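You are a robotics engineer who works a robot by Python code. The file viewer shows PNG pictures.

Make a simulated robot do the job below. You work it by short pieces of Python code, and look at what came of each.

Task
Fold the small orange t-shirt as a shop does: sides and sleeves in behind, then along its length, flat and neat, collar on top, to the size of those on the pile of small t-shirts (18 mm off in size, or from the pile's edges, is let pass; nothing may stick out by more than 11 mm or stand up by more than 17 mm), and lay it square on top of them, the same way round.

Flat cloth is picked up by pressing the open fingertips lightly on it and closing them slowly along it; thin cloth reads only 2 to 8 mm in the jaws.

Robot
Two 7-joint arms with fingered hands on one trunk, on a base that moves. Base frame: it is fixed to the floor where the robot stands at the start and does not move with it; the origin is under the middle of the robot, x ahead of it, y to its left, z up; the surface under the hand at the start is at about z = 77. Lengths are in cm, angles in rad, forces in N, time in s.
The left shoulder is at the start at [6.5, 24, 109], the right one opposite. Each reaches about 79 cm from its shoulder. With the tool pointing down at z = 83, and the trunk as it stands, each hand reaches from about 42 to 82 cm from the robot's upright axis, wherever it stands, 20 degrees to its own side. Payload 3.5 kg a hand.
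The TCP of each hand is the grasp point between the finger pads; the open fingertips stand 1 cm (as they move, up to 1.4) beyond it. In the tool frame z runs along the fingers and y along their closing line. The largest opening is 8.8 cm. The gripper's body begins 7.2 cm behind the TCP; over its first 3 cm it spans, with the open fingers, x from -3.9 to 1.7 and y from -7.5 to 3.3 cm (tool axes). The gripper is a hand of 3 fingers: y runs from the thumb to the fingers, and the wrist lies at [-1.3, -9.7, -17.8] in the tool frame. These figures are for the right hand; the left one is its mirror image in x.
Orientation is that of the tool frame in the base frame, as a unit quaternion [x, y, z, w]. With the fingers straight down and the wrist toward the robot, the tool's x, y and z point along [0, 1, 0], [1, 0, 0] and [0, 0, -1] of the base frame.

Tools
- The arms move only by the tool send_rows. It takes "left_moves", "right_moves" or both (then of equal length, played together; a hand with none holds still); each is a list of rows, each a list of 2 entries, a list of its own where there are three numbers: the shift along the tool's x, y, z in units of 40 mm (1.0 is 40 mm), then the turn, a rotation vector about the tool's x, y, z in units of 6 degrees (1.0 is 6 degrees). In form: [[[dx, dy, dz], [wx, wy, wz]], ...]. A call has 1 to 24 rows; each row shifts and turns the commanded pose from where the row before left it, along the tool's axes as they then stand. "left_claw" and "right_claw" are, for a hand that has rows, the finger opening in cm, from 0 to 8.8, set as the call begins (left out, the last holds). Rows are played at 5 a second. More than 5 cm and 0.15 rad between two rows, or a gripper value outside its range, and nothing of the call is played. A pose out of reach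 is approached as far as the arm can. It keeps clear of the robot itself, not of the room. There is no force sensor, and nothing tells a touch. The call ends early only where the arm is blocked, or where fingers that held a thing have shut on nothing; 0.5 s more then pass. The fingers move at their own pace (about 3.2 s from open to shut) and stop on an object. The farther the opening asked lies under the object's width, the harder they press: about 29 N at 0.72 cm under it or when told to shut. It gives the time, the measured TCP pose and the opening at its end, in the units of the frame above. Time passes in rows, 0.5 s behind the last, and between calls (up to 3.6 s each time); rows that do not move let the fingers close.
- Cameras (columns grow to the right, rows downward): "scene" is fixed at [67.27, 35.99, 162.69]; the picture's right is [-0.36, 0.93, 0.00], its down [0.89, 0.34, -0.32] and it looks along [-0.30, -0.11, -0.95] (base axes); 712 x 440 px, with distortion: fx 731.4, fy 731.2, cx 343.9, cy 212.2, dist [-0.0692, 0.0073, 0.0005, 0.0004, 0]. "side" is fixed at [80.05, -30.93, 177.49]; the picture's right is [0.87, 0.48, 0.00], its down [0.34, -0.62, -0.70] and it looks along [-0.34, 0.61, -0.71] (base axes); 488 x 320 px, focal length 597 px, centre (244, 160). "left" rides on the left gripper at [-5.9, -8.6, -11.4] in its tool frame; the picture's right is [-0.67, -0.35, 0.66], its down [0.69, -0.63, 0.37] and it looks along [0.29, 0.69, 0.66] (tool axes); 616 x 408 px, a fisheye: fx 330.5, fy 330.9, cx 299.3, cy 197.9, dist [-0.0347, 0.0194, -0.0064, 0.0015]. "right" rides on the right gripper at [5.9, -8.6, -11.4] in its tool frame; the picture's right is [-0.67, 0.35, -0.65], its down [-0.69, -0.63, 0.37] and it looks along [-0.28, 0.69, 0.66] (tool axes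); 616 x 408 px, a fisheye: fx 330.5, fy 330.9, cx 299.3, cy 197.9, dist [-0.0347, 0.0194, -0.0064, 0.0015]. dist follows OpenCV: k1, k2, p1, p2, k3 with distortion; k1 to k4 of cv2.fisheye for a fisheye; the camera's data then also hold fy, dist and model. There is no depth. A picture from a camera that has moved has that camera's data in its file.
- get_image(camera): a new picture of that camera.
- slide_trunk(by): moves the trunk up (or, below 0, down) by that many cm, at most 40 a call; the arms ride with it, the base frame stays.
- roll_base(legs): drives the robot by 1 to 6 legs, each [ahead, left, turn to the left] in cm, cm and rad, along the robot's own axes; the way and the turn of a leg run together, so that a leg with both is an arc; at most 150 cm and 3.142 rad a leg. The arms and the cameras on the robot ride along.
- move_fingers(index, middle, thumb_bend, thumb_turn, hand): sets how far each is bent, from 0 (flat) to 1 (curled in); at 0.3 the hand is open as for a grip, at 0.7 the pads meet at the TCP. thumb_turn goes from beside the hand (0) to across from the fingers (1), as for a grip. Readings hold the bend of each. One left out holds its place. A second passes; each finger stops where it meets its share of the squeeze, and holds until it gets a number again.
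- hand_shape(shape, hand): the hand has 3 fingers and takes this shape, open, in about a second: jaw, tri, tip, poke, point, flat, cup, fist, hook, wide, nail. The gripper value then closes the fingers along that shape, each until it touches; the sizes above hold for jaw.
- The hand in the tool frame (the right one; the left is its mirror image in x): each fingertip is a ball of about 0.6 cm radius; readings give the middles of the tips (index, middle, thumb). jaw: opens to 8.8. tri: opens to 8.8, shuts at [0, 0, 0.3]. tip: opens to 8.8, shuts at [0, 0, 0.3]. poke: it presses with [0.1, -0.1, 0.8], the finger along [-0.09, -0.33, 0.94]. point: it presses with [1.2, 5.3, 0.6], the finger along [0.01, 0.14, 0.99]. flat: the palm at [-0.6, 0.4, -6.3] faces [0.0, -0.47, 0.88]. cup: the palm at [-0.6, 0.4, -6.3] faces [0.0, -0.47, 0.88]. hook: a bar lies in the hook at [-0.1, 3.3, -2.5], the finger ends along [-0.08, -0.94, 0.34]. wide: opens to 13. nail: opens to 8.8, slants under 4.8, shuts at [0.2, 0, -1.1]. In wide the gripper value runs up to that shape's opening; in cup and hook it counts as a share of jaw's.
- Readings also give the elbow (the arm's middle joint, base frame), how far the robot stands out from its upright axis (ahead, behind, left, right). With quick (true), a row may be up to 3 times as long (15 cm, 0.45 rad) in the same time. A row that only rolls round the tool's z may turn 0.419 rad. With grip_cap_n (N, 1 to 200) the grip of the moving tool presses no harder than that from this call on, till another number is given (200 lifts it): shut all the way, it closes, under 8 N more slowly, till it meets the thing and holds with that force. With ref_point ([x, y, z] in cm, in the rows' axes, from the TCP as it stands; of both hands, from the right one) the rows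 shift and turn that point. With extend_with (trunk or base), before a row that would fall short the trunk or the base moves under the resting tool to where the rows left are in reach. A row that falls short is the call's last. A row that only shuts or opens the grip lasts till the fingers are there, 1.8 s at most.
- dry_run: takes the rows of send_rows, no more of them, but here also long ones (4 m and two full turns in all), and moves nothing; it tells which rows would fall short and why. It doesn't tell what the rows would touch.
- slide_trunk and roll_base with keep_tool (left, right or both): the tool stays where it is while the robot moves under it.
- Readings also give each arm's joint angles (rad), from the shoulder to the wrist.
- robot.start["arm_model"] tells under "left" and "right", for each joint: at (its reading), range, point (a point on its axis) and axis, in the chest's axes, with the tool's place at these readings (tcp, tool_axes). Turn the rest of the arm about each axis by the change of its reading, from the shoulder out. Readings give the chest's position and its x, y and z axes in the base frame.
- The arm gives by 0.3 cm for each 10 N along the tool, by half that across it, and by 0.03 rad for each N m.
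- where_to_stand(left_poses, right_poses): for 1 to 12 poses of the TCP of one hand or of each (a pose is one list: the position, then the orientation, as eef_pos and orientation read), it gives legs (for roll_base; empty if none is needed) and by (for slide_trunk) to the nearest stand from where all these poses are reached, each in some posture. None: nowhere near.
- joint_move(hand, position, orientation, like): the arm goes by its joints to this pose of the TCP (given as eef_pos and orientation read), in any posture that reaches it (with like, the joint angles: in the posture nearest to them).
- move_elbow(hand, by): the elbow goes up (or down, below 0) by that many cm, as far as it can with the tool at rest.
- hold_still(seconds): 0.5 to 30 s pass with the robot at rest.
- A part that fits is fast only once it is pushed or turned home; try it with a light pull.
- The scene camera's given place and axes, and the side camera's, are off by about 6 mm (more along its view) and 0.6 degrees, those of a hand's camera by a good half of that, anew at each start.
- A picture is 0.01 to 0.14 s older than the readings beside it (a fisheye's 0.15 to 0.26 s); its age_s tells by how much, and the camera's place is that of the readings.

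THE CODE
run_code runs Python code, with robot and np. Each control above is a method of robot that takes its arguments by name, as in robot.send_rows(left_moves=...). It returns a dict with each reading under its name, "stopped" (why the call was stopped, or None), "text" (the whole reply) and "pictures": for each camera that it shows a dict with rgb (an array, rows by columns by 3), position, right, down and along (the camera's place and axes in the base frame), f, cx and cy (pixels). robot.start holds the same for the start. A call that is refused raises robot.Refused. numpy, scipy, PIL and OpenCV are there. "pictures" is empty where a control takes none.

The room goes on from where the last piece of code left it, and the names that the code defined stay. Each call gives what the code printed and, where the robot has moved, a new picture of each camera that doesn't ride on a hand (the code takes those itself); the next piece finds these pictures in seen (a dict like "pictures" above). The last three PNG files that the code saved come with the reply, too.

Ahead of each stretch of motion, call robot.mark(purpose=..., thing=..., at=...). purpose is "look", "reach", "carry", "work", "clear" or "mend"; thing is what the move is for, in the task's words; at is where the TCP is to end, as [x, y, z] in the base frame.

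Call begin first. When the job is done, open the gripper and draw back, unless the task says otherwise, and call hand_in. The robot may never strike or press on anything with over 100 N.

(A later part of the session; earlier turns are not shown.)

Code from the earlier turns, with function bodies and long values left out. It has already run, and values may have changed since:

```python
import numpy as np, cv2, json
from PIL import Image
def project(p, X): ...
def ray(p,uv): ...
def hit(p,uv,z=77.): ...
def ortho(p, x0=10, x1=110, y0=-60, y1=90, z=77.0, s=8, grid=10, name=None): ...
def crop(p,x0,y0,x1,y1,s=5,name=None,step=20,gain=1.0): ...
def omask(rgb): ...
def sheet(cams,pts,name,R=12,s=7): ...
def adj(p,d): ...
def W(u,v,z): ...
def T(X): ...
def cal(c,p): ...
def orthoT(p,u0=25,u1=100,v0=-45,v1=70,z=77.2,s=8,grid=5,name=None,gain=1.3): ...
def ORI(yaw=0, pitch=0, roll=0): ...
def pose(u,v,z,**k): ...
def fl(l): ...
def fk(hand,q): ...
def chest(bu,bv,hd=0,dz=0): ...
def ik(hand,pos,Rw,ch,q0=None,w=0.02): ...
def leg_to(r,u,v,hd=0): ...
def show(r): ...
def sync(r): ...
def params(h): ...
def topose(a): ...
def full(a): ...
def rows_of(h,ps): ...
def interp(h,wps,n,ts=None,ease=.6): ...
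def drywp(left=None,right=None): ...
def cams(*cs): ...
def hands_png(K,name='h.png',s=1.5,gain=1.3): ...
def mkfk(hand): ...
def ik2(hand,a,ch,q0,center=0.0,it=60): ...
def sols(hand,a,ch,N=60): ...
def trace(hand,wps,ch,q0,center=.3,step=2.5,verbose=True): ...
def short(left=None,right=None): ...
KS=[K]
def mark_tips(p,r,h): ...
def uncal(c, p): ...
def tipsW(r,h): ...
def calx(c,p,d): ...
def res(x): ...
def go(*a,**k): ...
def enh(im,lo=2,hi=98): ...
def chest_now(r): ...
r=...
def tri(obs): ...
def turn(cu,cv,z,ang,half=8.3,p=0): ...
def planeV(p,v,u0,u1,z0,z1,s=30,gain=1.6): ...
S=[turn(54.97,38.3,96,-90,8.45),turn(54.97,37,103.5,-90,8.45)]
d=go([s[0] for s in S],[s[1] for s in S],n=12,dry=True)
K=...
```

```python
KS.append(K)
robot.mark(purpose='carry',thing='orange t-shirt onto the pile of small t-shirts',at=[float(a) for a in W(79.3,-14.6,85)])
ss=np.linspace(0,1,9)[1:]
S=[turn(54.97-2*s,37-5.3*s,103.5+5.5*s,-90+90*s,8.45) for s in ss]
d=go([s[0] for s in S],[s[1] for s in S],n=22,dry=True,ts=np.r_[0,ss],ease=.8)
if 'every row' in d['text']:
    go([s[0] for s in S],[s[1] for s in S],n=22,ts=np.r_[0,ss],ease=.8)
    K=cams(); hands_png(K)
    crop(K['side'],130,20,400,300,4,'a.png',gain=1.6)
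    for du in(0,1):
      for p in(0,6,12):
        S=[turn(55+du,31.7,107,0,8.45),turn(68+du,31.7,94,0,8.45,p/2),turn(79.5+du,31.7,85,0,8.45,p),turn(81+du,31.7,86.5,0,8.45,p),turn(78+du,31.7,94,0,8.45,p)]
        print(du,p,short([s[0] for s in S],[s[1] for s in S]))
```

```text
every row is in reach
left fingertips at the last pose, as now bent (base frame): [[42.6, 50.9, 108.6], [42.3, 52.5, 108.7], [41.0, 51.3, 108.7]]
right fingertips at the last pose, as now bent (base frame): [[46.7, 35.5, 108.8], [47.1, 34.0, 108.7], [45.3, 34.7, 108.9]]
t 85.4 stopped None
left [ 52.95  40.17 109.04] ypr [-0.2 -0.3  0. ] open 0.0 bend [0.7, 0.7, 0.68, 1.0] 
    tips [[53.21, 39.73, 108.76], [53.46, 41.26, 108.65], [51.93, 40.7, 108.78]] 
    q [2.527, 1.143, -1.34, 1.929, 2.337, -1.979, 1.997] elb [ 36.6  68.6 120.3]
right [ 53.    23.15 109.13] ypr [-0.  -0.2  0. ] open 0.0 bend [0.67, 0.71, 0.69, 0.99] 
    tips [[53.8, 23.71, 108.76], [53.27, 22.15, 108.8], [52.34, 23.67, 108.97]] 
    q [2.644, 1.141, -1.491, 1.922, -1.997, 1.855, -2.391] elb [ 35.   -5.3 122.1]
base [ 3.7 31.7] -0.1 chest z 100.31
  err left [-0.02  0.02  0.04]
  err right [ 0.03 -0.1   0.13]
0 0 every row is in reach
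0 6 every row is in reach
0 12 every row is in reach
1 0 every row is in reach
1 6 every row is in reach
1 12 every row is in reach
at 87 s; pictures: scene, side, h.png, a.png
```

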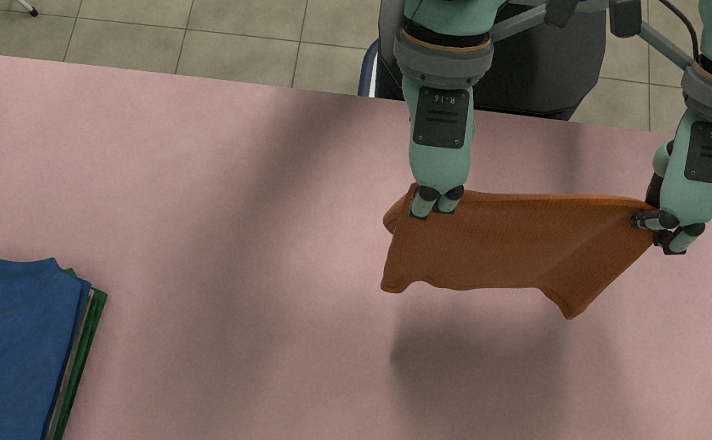

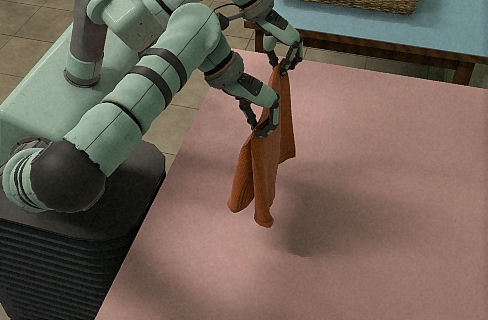

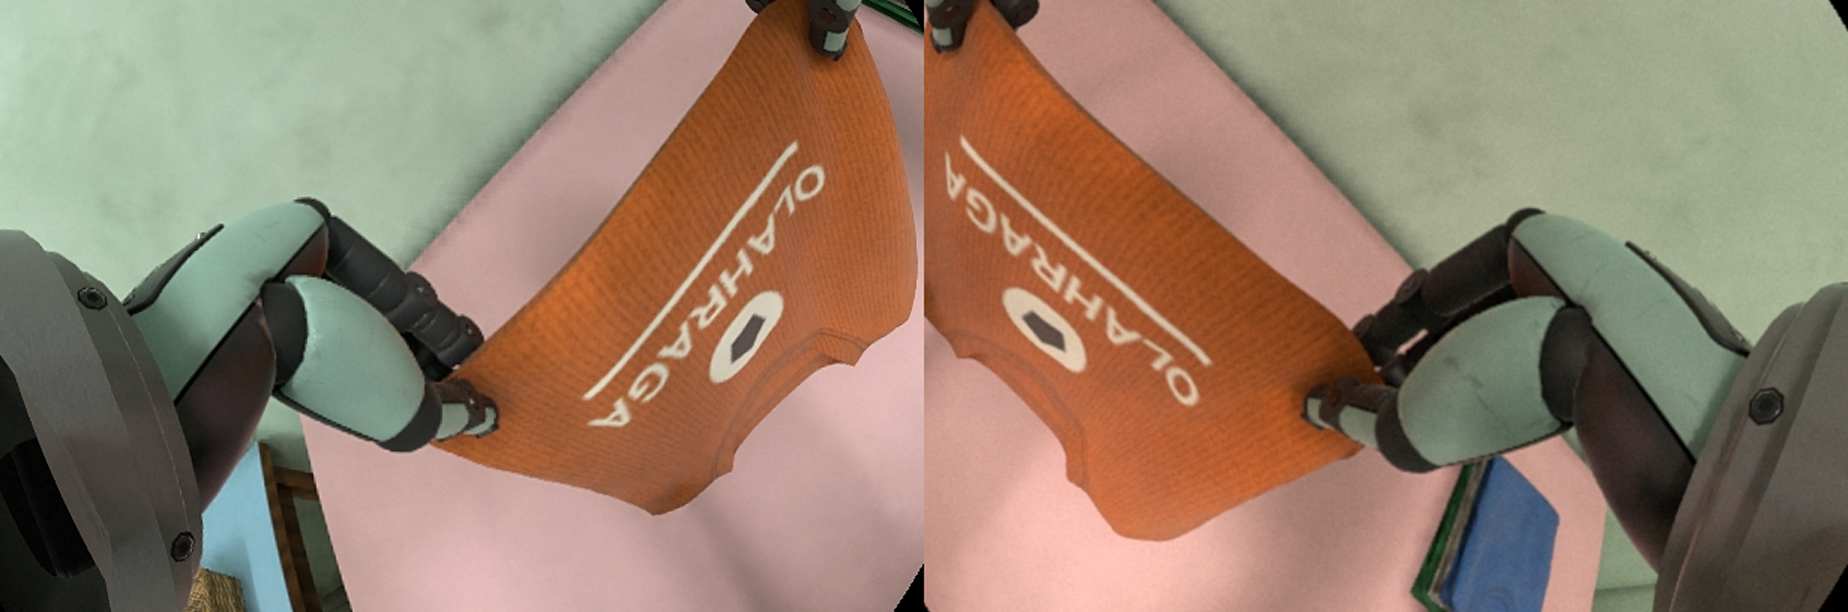

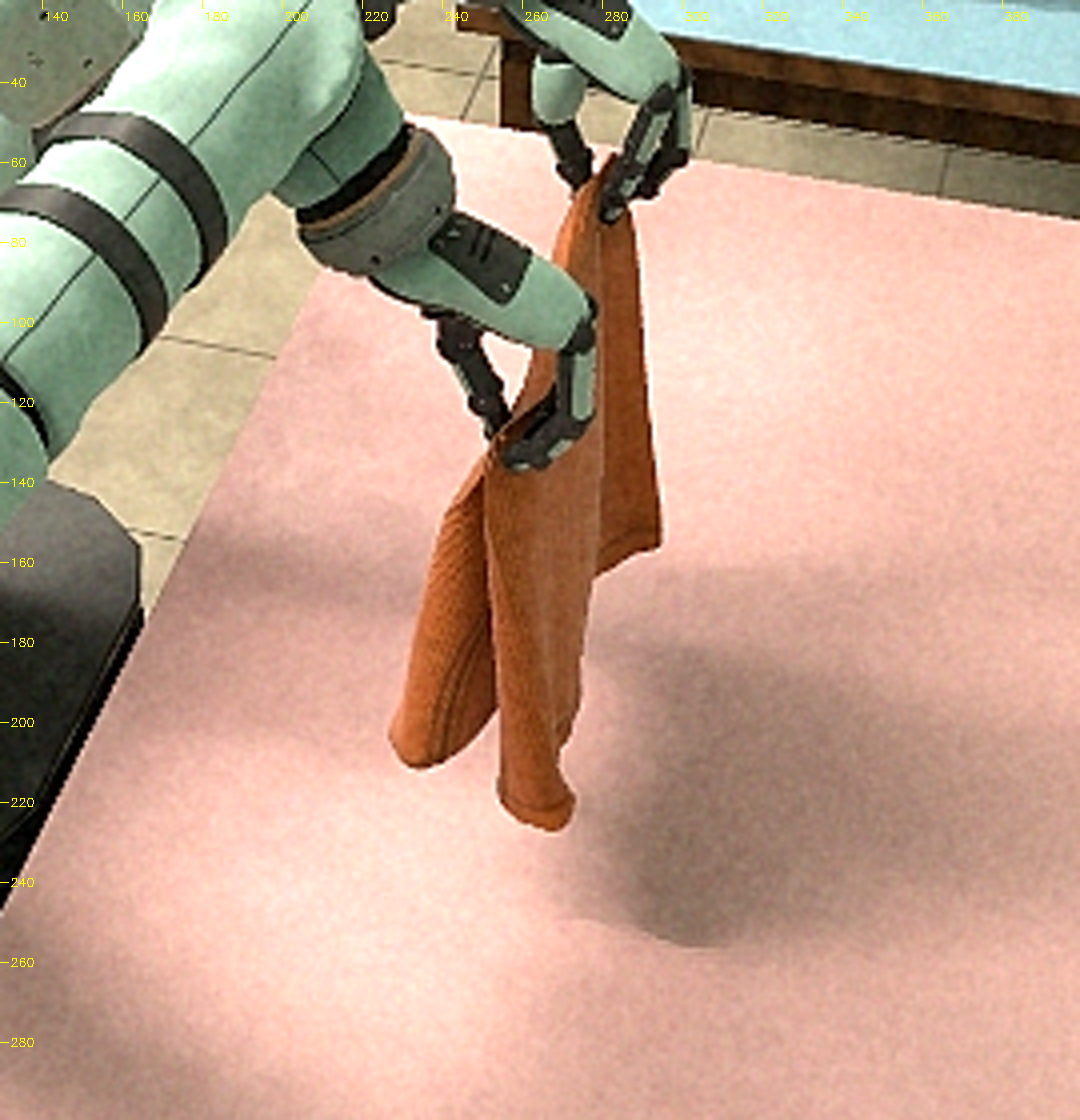

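```python
KS.append(K)
for n,a,b in[('hemR',(388,292),(268,226.5)),('hemL',(570,319),(294,155)),('shR',(385,222),(233,211))]:
    print(n,tri([(K['scene'],a),(K['side'],b)]))
print('collar tips',tri([(K['left'],(488.5,314)),(K['right'],((958-924)/1.5,358/1.5))]),tri([(K['left'],(570,243.5)),(K['right'],((1068-924)/1.5,482/1.5))]))
print('line ends',tri([(K['left'],(586/1.5,398/1.5)),(K['right'],((962-924)/1.5,137/1.5))]),tri([(K['left'],(797/1.5,144/1.5)),(K['right'],((1209-924)/1.5,364/1.5))]))
a=orthoT(K['right'],52,86,-38,-8,z=82.7,s=20,gain=1.6);b=orthoT(KS[-2]['left'],52,86,-38,-8,z=82.7,s=20,gain=1.4);c=orthoT(KS[-2]['right'],52,86,-38,-8,z=82.7,s=20,gain=1.6)
Image.fromarray(np.hstack([a,b,c])).save('c.png')
```

```text
hemR (array([56.15, 21.25, 85.79]), [2.5, 1.4])
hemL (array([56.82, 40.8 , 86.63]), [1.0, 0.4])
shR (array([49.58, 19.93, 89.84]), [2.8, 1.5])
collar tips (array([49.1 , 37.55, 85.63]), [1.2, 1.2]) (array([48.31, 26.55, 86.14]), [0.3, 0.3])
line ends (array([ 51.2 ,  38.14, 106.12]), [1.5, 1.6]) (array([ 52.11,  26.69, 106.3 ]), [0.4, 0.4])
at 87 s; pictures: c.png
```

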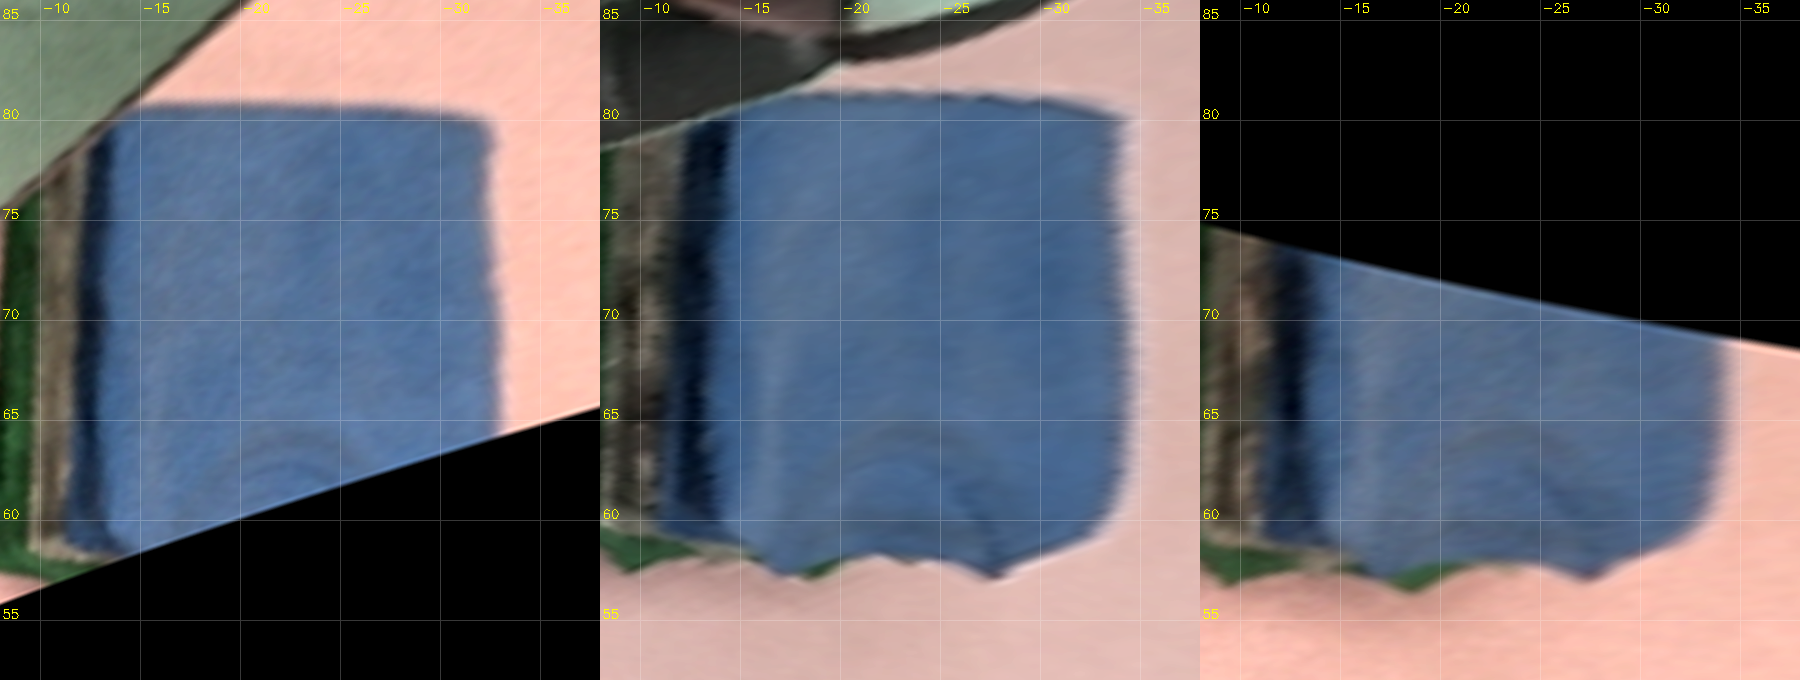

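```python
print('rack foot',np.round(T(hit(K['scene'],[(33,14)],0)),1))
for z in(10,20,30): print(z,np.round(T(hit(K['scene'],[(22,0)],z)),1))
Kr=KS[-2]['right']
a=crop(Kr,400,20,616,260,4,gain=1.5); b=crop(KS[-3]['right'],400,20,616,260,4,gain=1.5)
Image.fromarray(np.hstack([a,b])).save('c.png')
```

```text
rack foot [[-24.4 -78.2   0. ]]
10 [[-22.1 -76.3  10. ]]
20 [[-15.8 -70.1  20. ]]
30 [[ -9.5 -63.9  30. ]]
at 87 s; pictures: c.png
```

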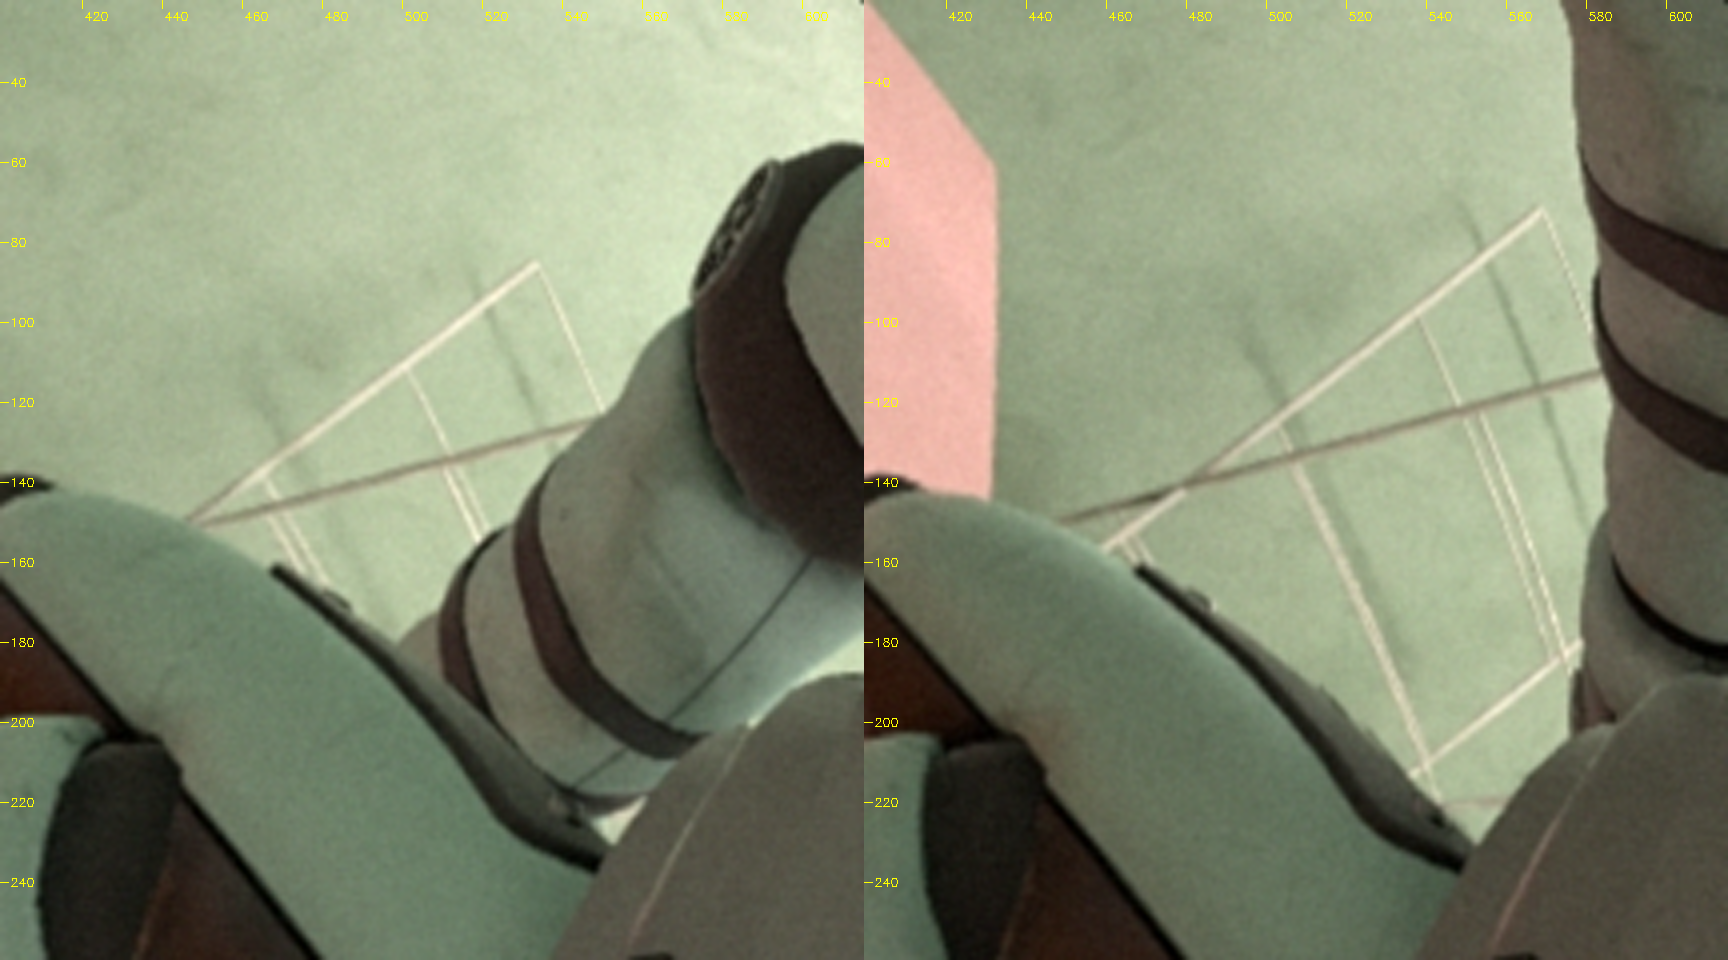

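```python
print(tri([(Kr,(534,85)),(KS[-3]['right'],(569,72))]))
lg=leg_to(r,3.4,-23.0); lg[2]=0.0; print(lg)
r=robot.roll_base(legs=[lg]); show(r); sync(r)
K=cams(); KS.append(K); hands_png(K)
```

```text
(array([ -22.58, -119.2 ,  128.97]), [0.0, 0.1])
[-0.27570927061845024, -54.68734970605418, 0.0]
t 91.0 stopped None
left [ 52.62 -14.21 109.05] ypr [-0.1 -0.3  0. ] open 0.0 bend [0.7, 0.7, 0.68, 1.0] 
    tips [[52.88, -14.65, 108.77], [53.13, -13.12, 108.66], [51.6, -13.67, 108.79]] 
    q [2.527, 1.143, -1.34, 1.929, 2.337, -1.979, 1.997] elb [ 36.2  14.3 120.3]
right [ 52.67 -31.23 109.13] ypr [ 0.1 -0.2  0. ] open 0.0 bend [0.67, 0.71, 0.69, 0.99] 
    tips [[53.46, -30.67, 108.76], [52.94, -32.23, 108.8], [52.0, -30.71, 108.97]] 
    q [2.642, 1.141, -1.491, 1.922, -1.997, 1.855, -2.391] elb [ 34.6 -59.6 122.1]
base [  3.9 -22.9] -0.1 chest z 100.31
at 92 s; pictures: scene, side, h.png
```

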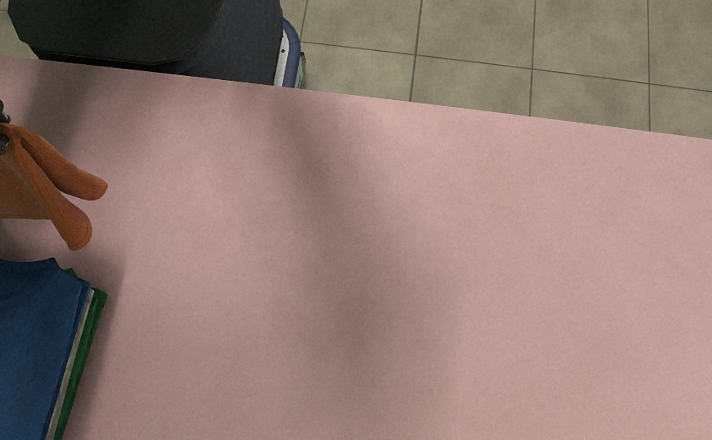

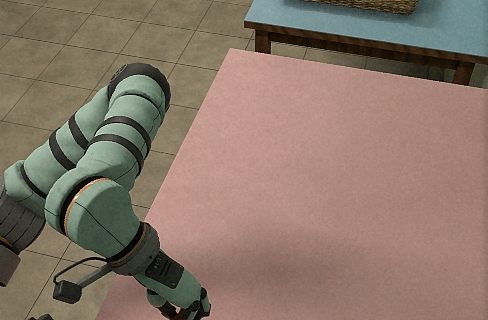

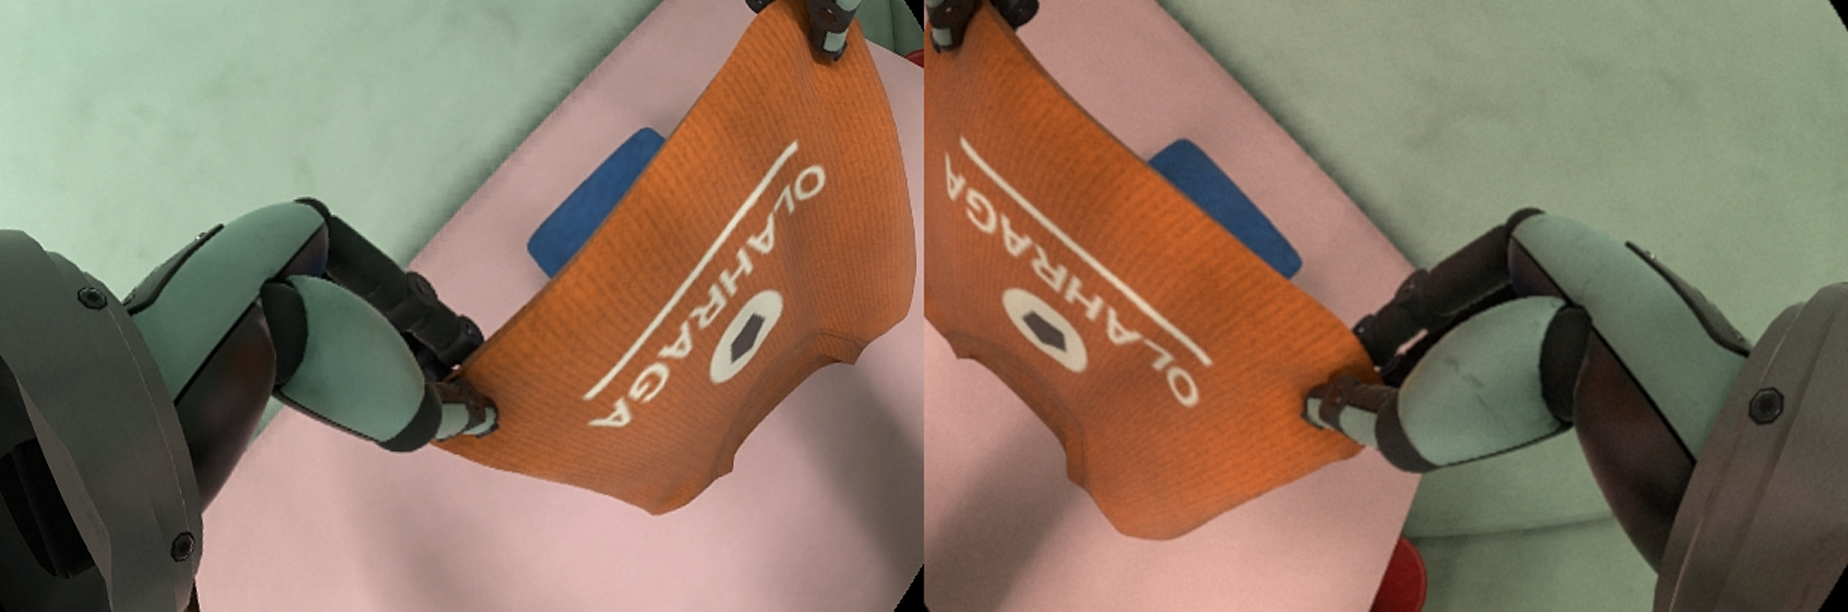

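```python
print('far L',tri([(K['left'],(527/1.5,245/1.5)),(K['right'],((1186-924)/1.5,138/1.5))]))
print('far R',tri([(K['left'],(648/1.5,127/1.5)),(K['right'],((1302-924)/1.5,263/1.5))]))
a=orthoT(K['left'],62,86,-38,-8,z=82.8,s=22,gain=1.6);b=orthoT(K['right'],62,86,-38,-8,z=82.8,s=22,gain=1.6)
Image.fromarray(np.hstack([a,b])).save('c.png')
crop(K['scene'],0,90,160,330,5,'a.png',gain=1.6)
```

```text
far L (array([ 82.01, -14.01,  80.92]), [0.8, 0.8])
far R (array([ 79.78, -32.68,  82.63]), [0.6, 0.6])
at 92 s; pictures: c.png, a.png
```

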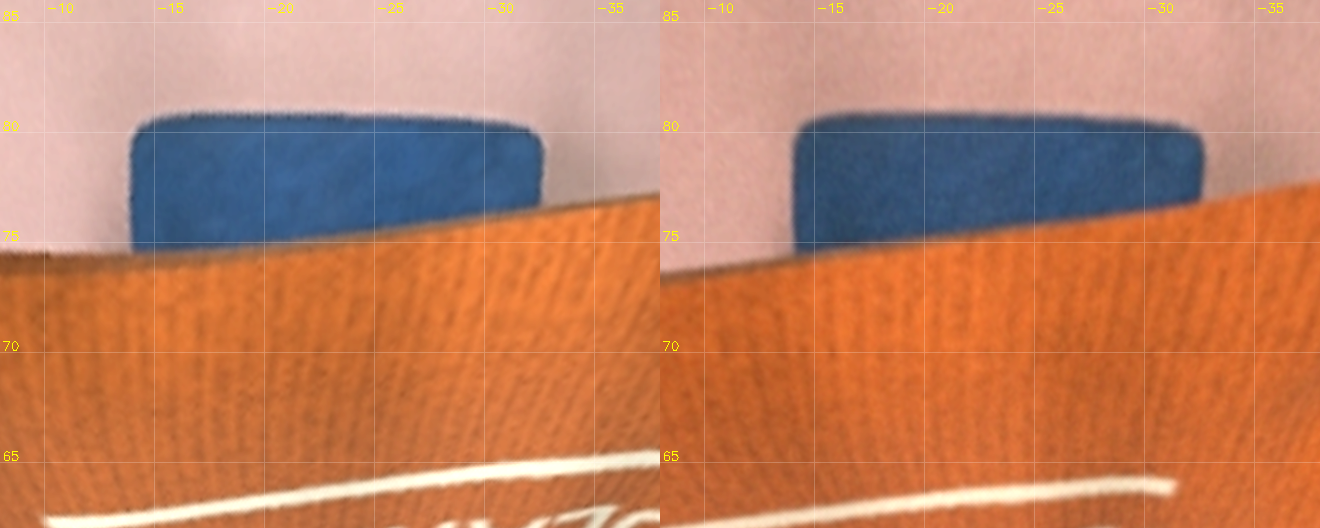

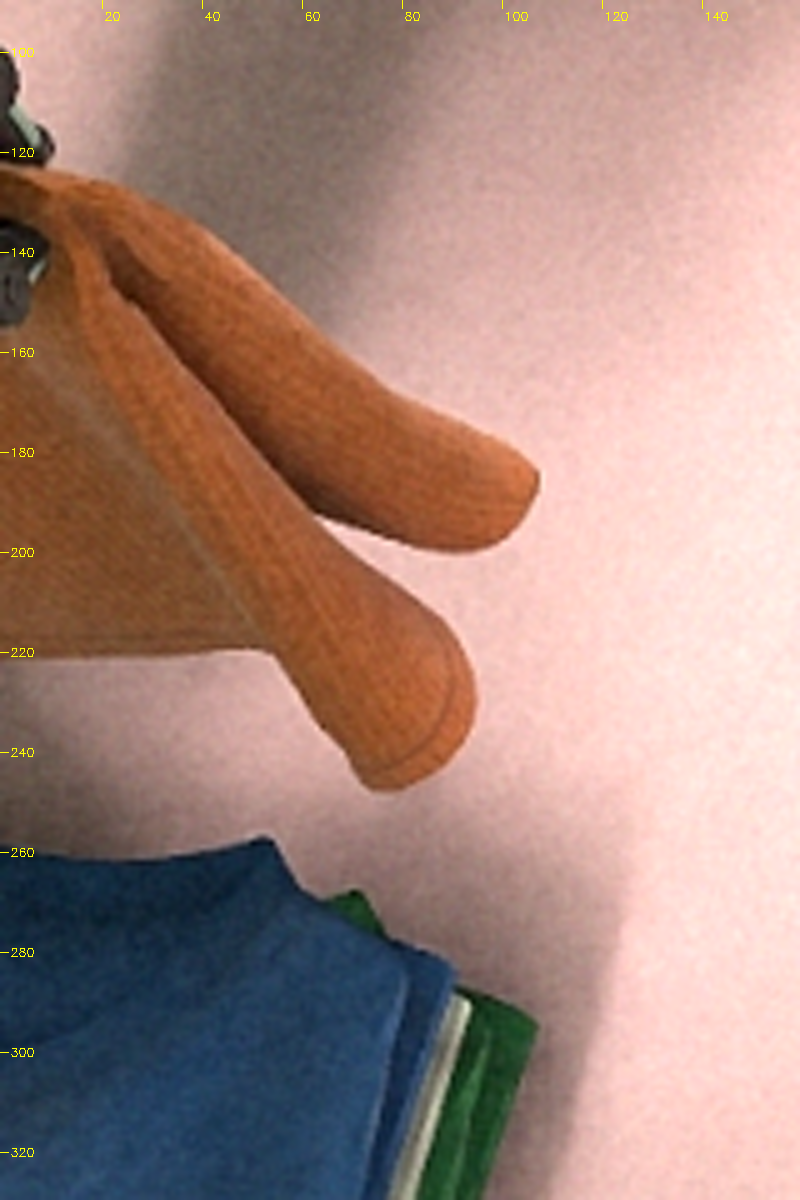

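```python
S=[turn(55,-22.9,103.6,-.3,8.47),turn(61,-23.0,100.8,-.6,8.47),turn(68,-23.2,95.3,-1,8.47)]
d=go([s[0] for s in S],[s[1] for s in S],n=20,dry=True)
if 'every row' in d['text']:
    go([s[0] for s in S],[s[1] for s in S],n=20,ease=.6)
    K=cams('scene','left','right'); hands_png(K)
    crop(K['scene'],0,180,180,440,4,'a.png',gain=1.6)
```

```text
every row is in reach
left fingertips at the last pose, as now bent (base frame): [[70.0, 1.2, 95.0], [69.9, 2.8, 94.9], [68.5, 1.9, 95.0]]
right fingertips at the last pose, as now bent (base frame): [[74.0, -14.2, 94.9], [73.9, -15.8, 95.0], [72.6, -14.6, 95.1]]
t 95.9 stopped None
left [ 68.19 -14.62  95.32] ypr [-1.2  0.1  0.2] open 0.0 bend [0.7, 0.7, 0.68, 1.0] 
    tips [[68.44, -15.07, 95.04], [68.72, -13.54, 94.94], [67.18, -14.07, 95.05]] 
    q [2.087, 0.948, -1.337, 1.623, 1.773, -1.649, 1.658] elb [ 43.7  11.5 110.4]
right [ 67.88 -31.57  95.24] ypr [-1.  -0.2  0. ] open 0.0 bend [0.67, 0.71, 0.69, 0.99] 
    tips [[68.68, -31.02, 94.87], [68.13, -32.57, 94.91], [67.22, -31.04, 95.08]] 
    q [2.262, 0.972, -1.59, 1.639, -2.175, 1.48, -2.334] elb [ 42.2 -56.9 114.2]
base [  3.9 -22.9] -0.1 chest z 100.3
  err left [0.04 0.11 0.02]
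  err right [ 0.02  0.1  -0.06]
at 96 s; pictures: scene, side, h.png, a.png
```

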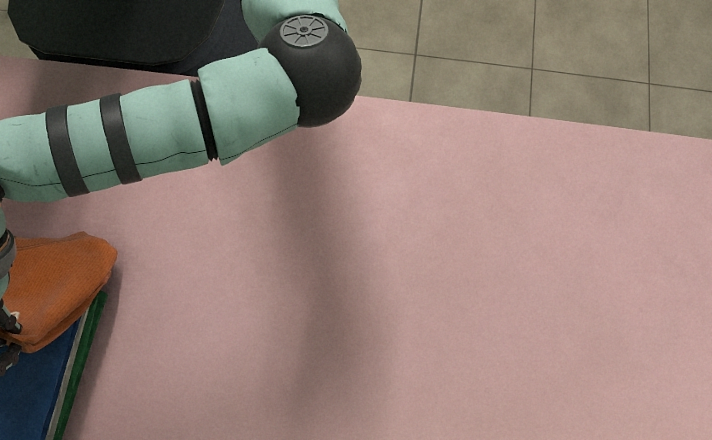

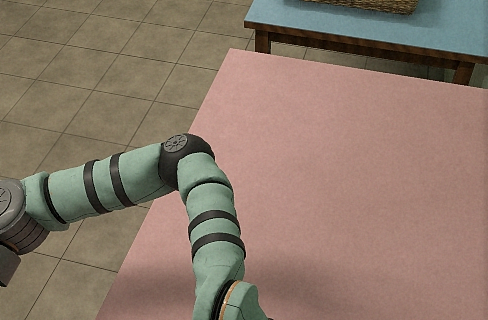

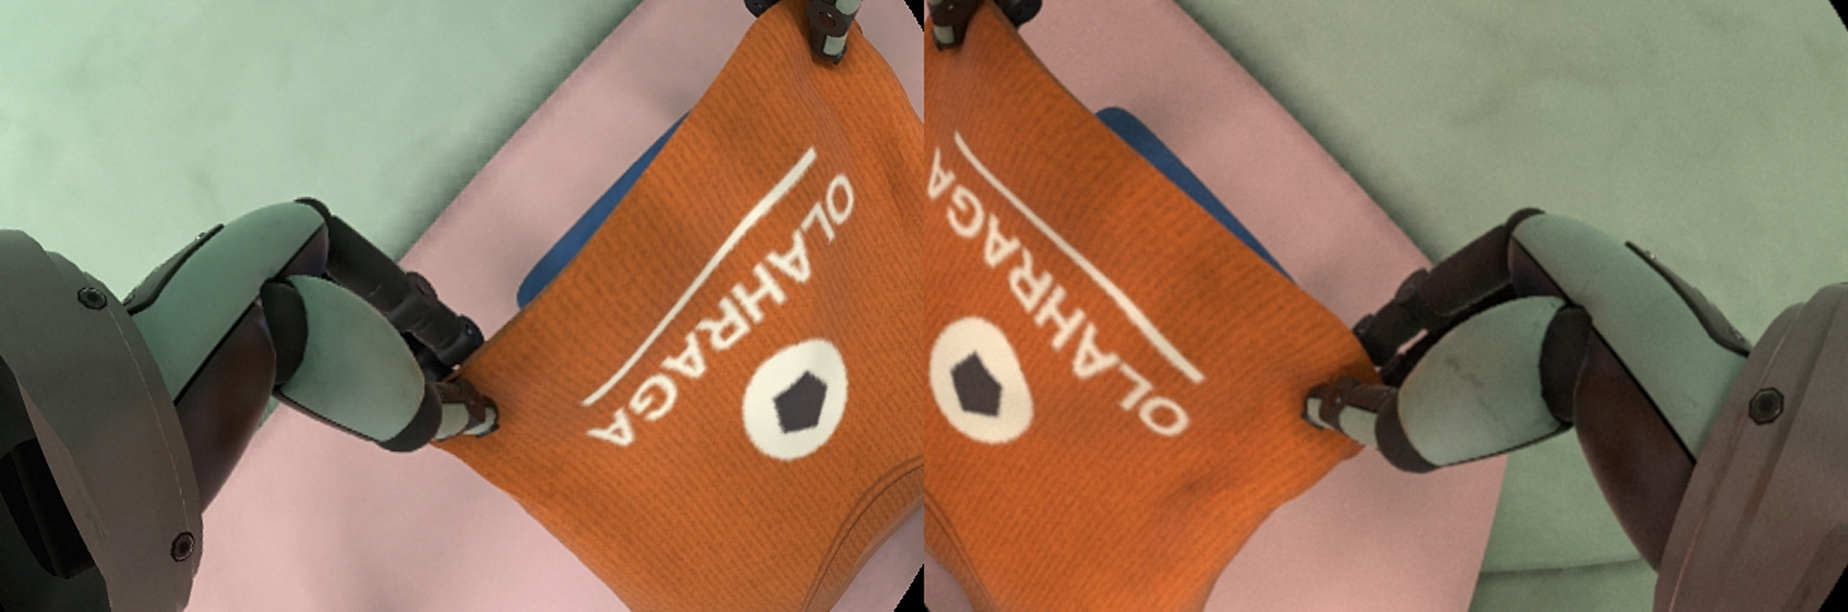

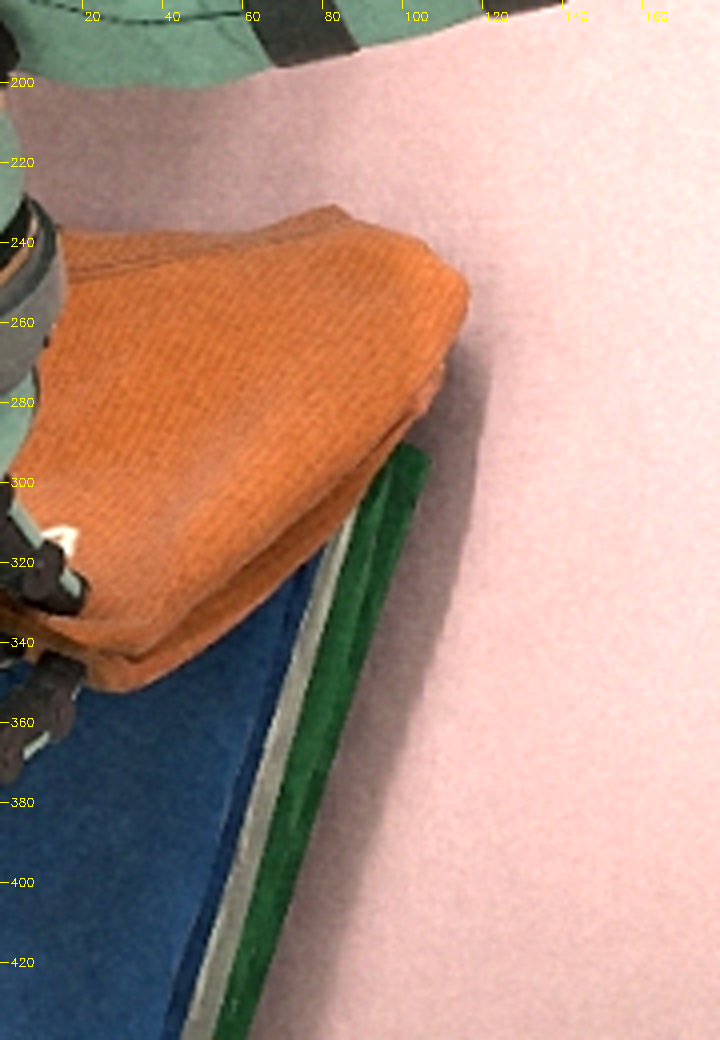

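```python
def ballc(p):
    rgb=p['rgb'].astype(int); m=((rgb.min(2)>105)&(rgb[...,1]>.86*rgb[...,0])&(rgb[...,0]>rgb[...,2]+5)).astype(np.uint8)
    cs,hh=cv2.findContours(m,cv2.RETR_CCOMP,cv2.CHAIN_APPROX_NONE); best=None
    for c,h in zip(cs,hh[0]):
        if h[3]<0 or cv2.contourArea(c)<60: continue
        mm=np.zeros(m.shape,np.uint8); cv2.drawContours(mm,[c],-1,1,-1); col=rgb[mm>0].mean(0)
        if col.max()<110 and abs(col[0]-col[2])<25:
            M=cv2.moments(c); best=(M['m10']/M['m00'],M['m01']/M['m00'])
    return best
bl,br=ballc(K['left']),ballc(K['right']); print(bl,br)
if bl and br: print('ball',tri([(K['left'],bl),(K['right'],br)]))
for z in(81,82.5,84): print(z,np.round(T(hit(K['scene'],[(116.5,254),(82.5,230.5),(105,284)],z)),1).tolist())
```

```text
(533.7224135104115, 268.87014264633547) (34.606878056475786, 257.87505915759584)
ball (array([ 62.09, -22.15,  87.29]), [0.1, 0.0])
81 [[55.2, -10.8, 81.0], [53.0, -15.6, 81.0], [59.0, -11.3, 81.0]]
82.5 [[55.6, -10.3, 82.5], [53.4, -14.9, 82.5], [59.2, -10.7, 82.5]]
84 [[55.9, -9.7, 84.0], [53.7, -14.3, 84.0], [59.5, -10.2, 84.0]]
at 96 s; pictures: none, as the robot has not moved
```

```python
ims=[orthoT(K[c],48,84,-38,-6,z=84.5,s=20,gain=1.4) for c in('left','right','scene')]
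Image.fromarray(np.hstack(ims)).save('c.png')
print(np.round(T(K['left']['position']),1),np.round(T(K['right']['position']),1))
```

```text
[ 59.  -20.3 106.9] [ 59.9 -25.6 106.5]
at 96 s; pictures: c.png
```

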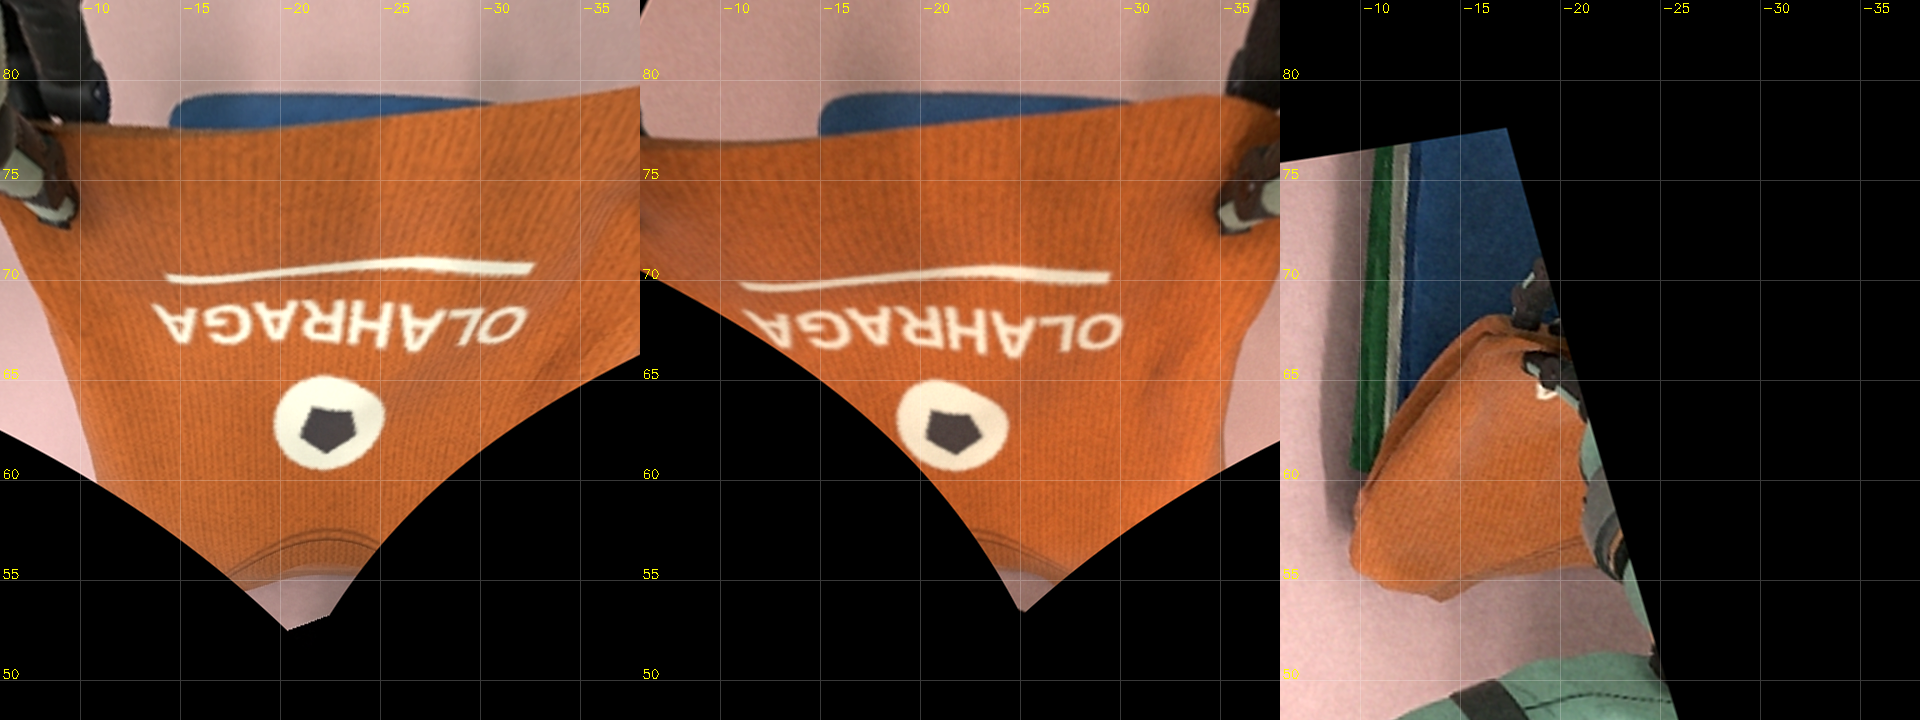

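```python
S=[turn(74,-24.0,90.0,-1.2,8.47),turn(77.6,-24.1,87.2,-1.2,8.47)]
d=go([s[0] for s in S],[s[1] for s in S],n=12,dry=True)
if 'every row' in d['text']:
    go([s[0] for s in S],[s[1] for s in S],n=12,ease=.6)
    K=cams('scene','left','right'); hands_png(K)
    crop(K['scene'],0,180,180,440,4,'a.png',gain=1.6)
    ims=[orthoT(K[c],48,84,-38,-6,z=84.5,s=20,gain=1.4) for c in('left','right','scene')]
    Image.fromarray(np.hstack(ims)).save('c.png')
    bl,br=ballc(K['left']),ballc(K['right']); print(bl,br)
    if bl and br: print('ball',tri([(K['left'],bl),(K['right'],br)]))
```

```text
every row is in reach
left fingertips at the last pose, as now bent (base frame): [[79.6, 2.6, 86.9], [79.5, 4.2, 86.8], [78.1, 3.3, 86.9]]
right fingertips at the last pose, as now bent (base frame): [[83.6, -12.9, 86.8], [83.4, -14.5, 86.9], [82.1, -13.2, 87.0]]
t 99.0 stopped None
left [ 77.77 -15.55  87.23] ypr [-1.2  0.1  0.2] open 0.0 bend [0.7, 0.7, 0.68, 1.0] 
    tips [[78.02, -16.0, 86.95], [78.3, -14.47, 86.85], [76.76, -15.0, 86.96]] 
    q [1.927, 0.693, -1.321, 1.143, 1.56, -1.408, 1.342] elb [ 46.7   5.7 104.2]
right [ 77.42 -32.46  87.19] ypr [-1.3  0.2 -0. ] open 0.0 bend [0.67, 0.71, 0.69, 0.99] 
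    tips [[78.24, -31.92, 86.82], [77.67, -33.47, 86.86], [76.77, -31.93, 87.03]] 
    q [2.059, 0.77, -1.597, 1.204, -2.161, 1.25, -2.454] elb [ 45.8 -52.8 107.8]
base [  3.9 -22.9] -0.1 chest z 100.3
  err left [-0.01  0.08  0.03]
  err right [-0.    0.11 -0.01]
(573.7405585707824, 292.3990841248304) None
at 99 s; pictures: scene, side, h.png, a.png, c.png
```

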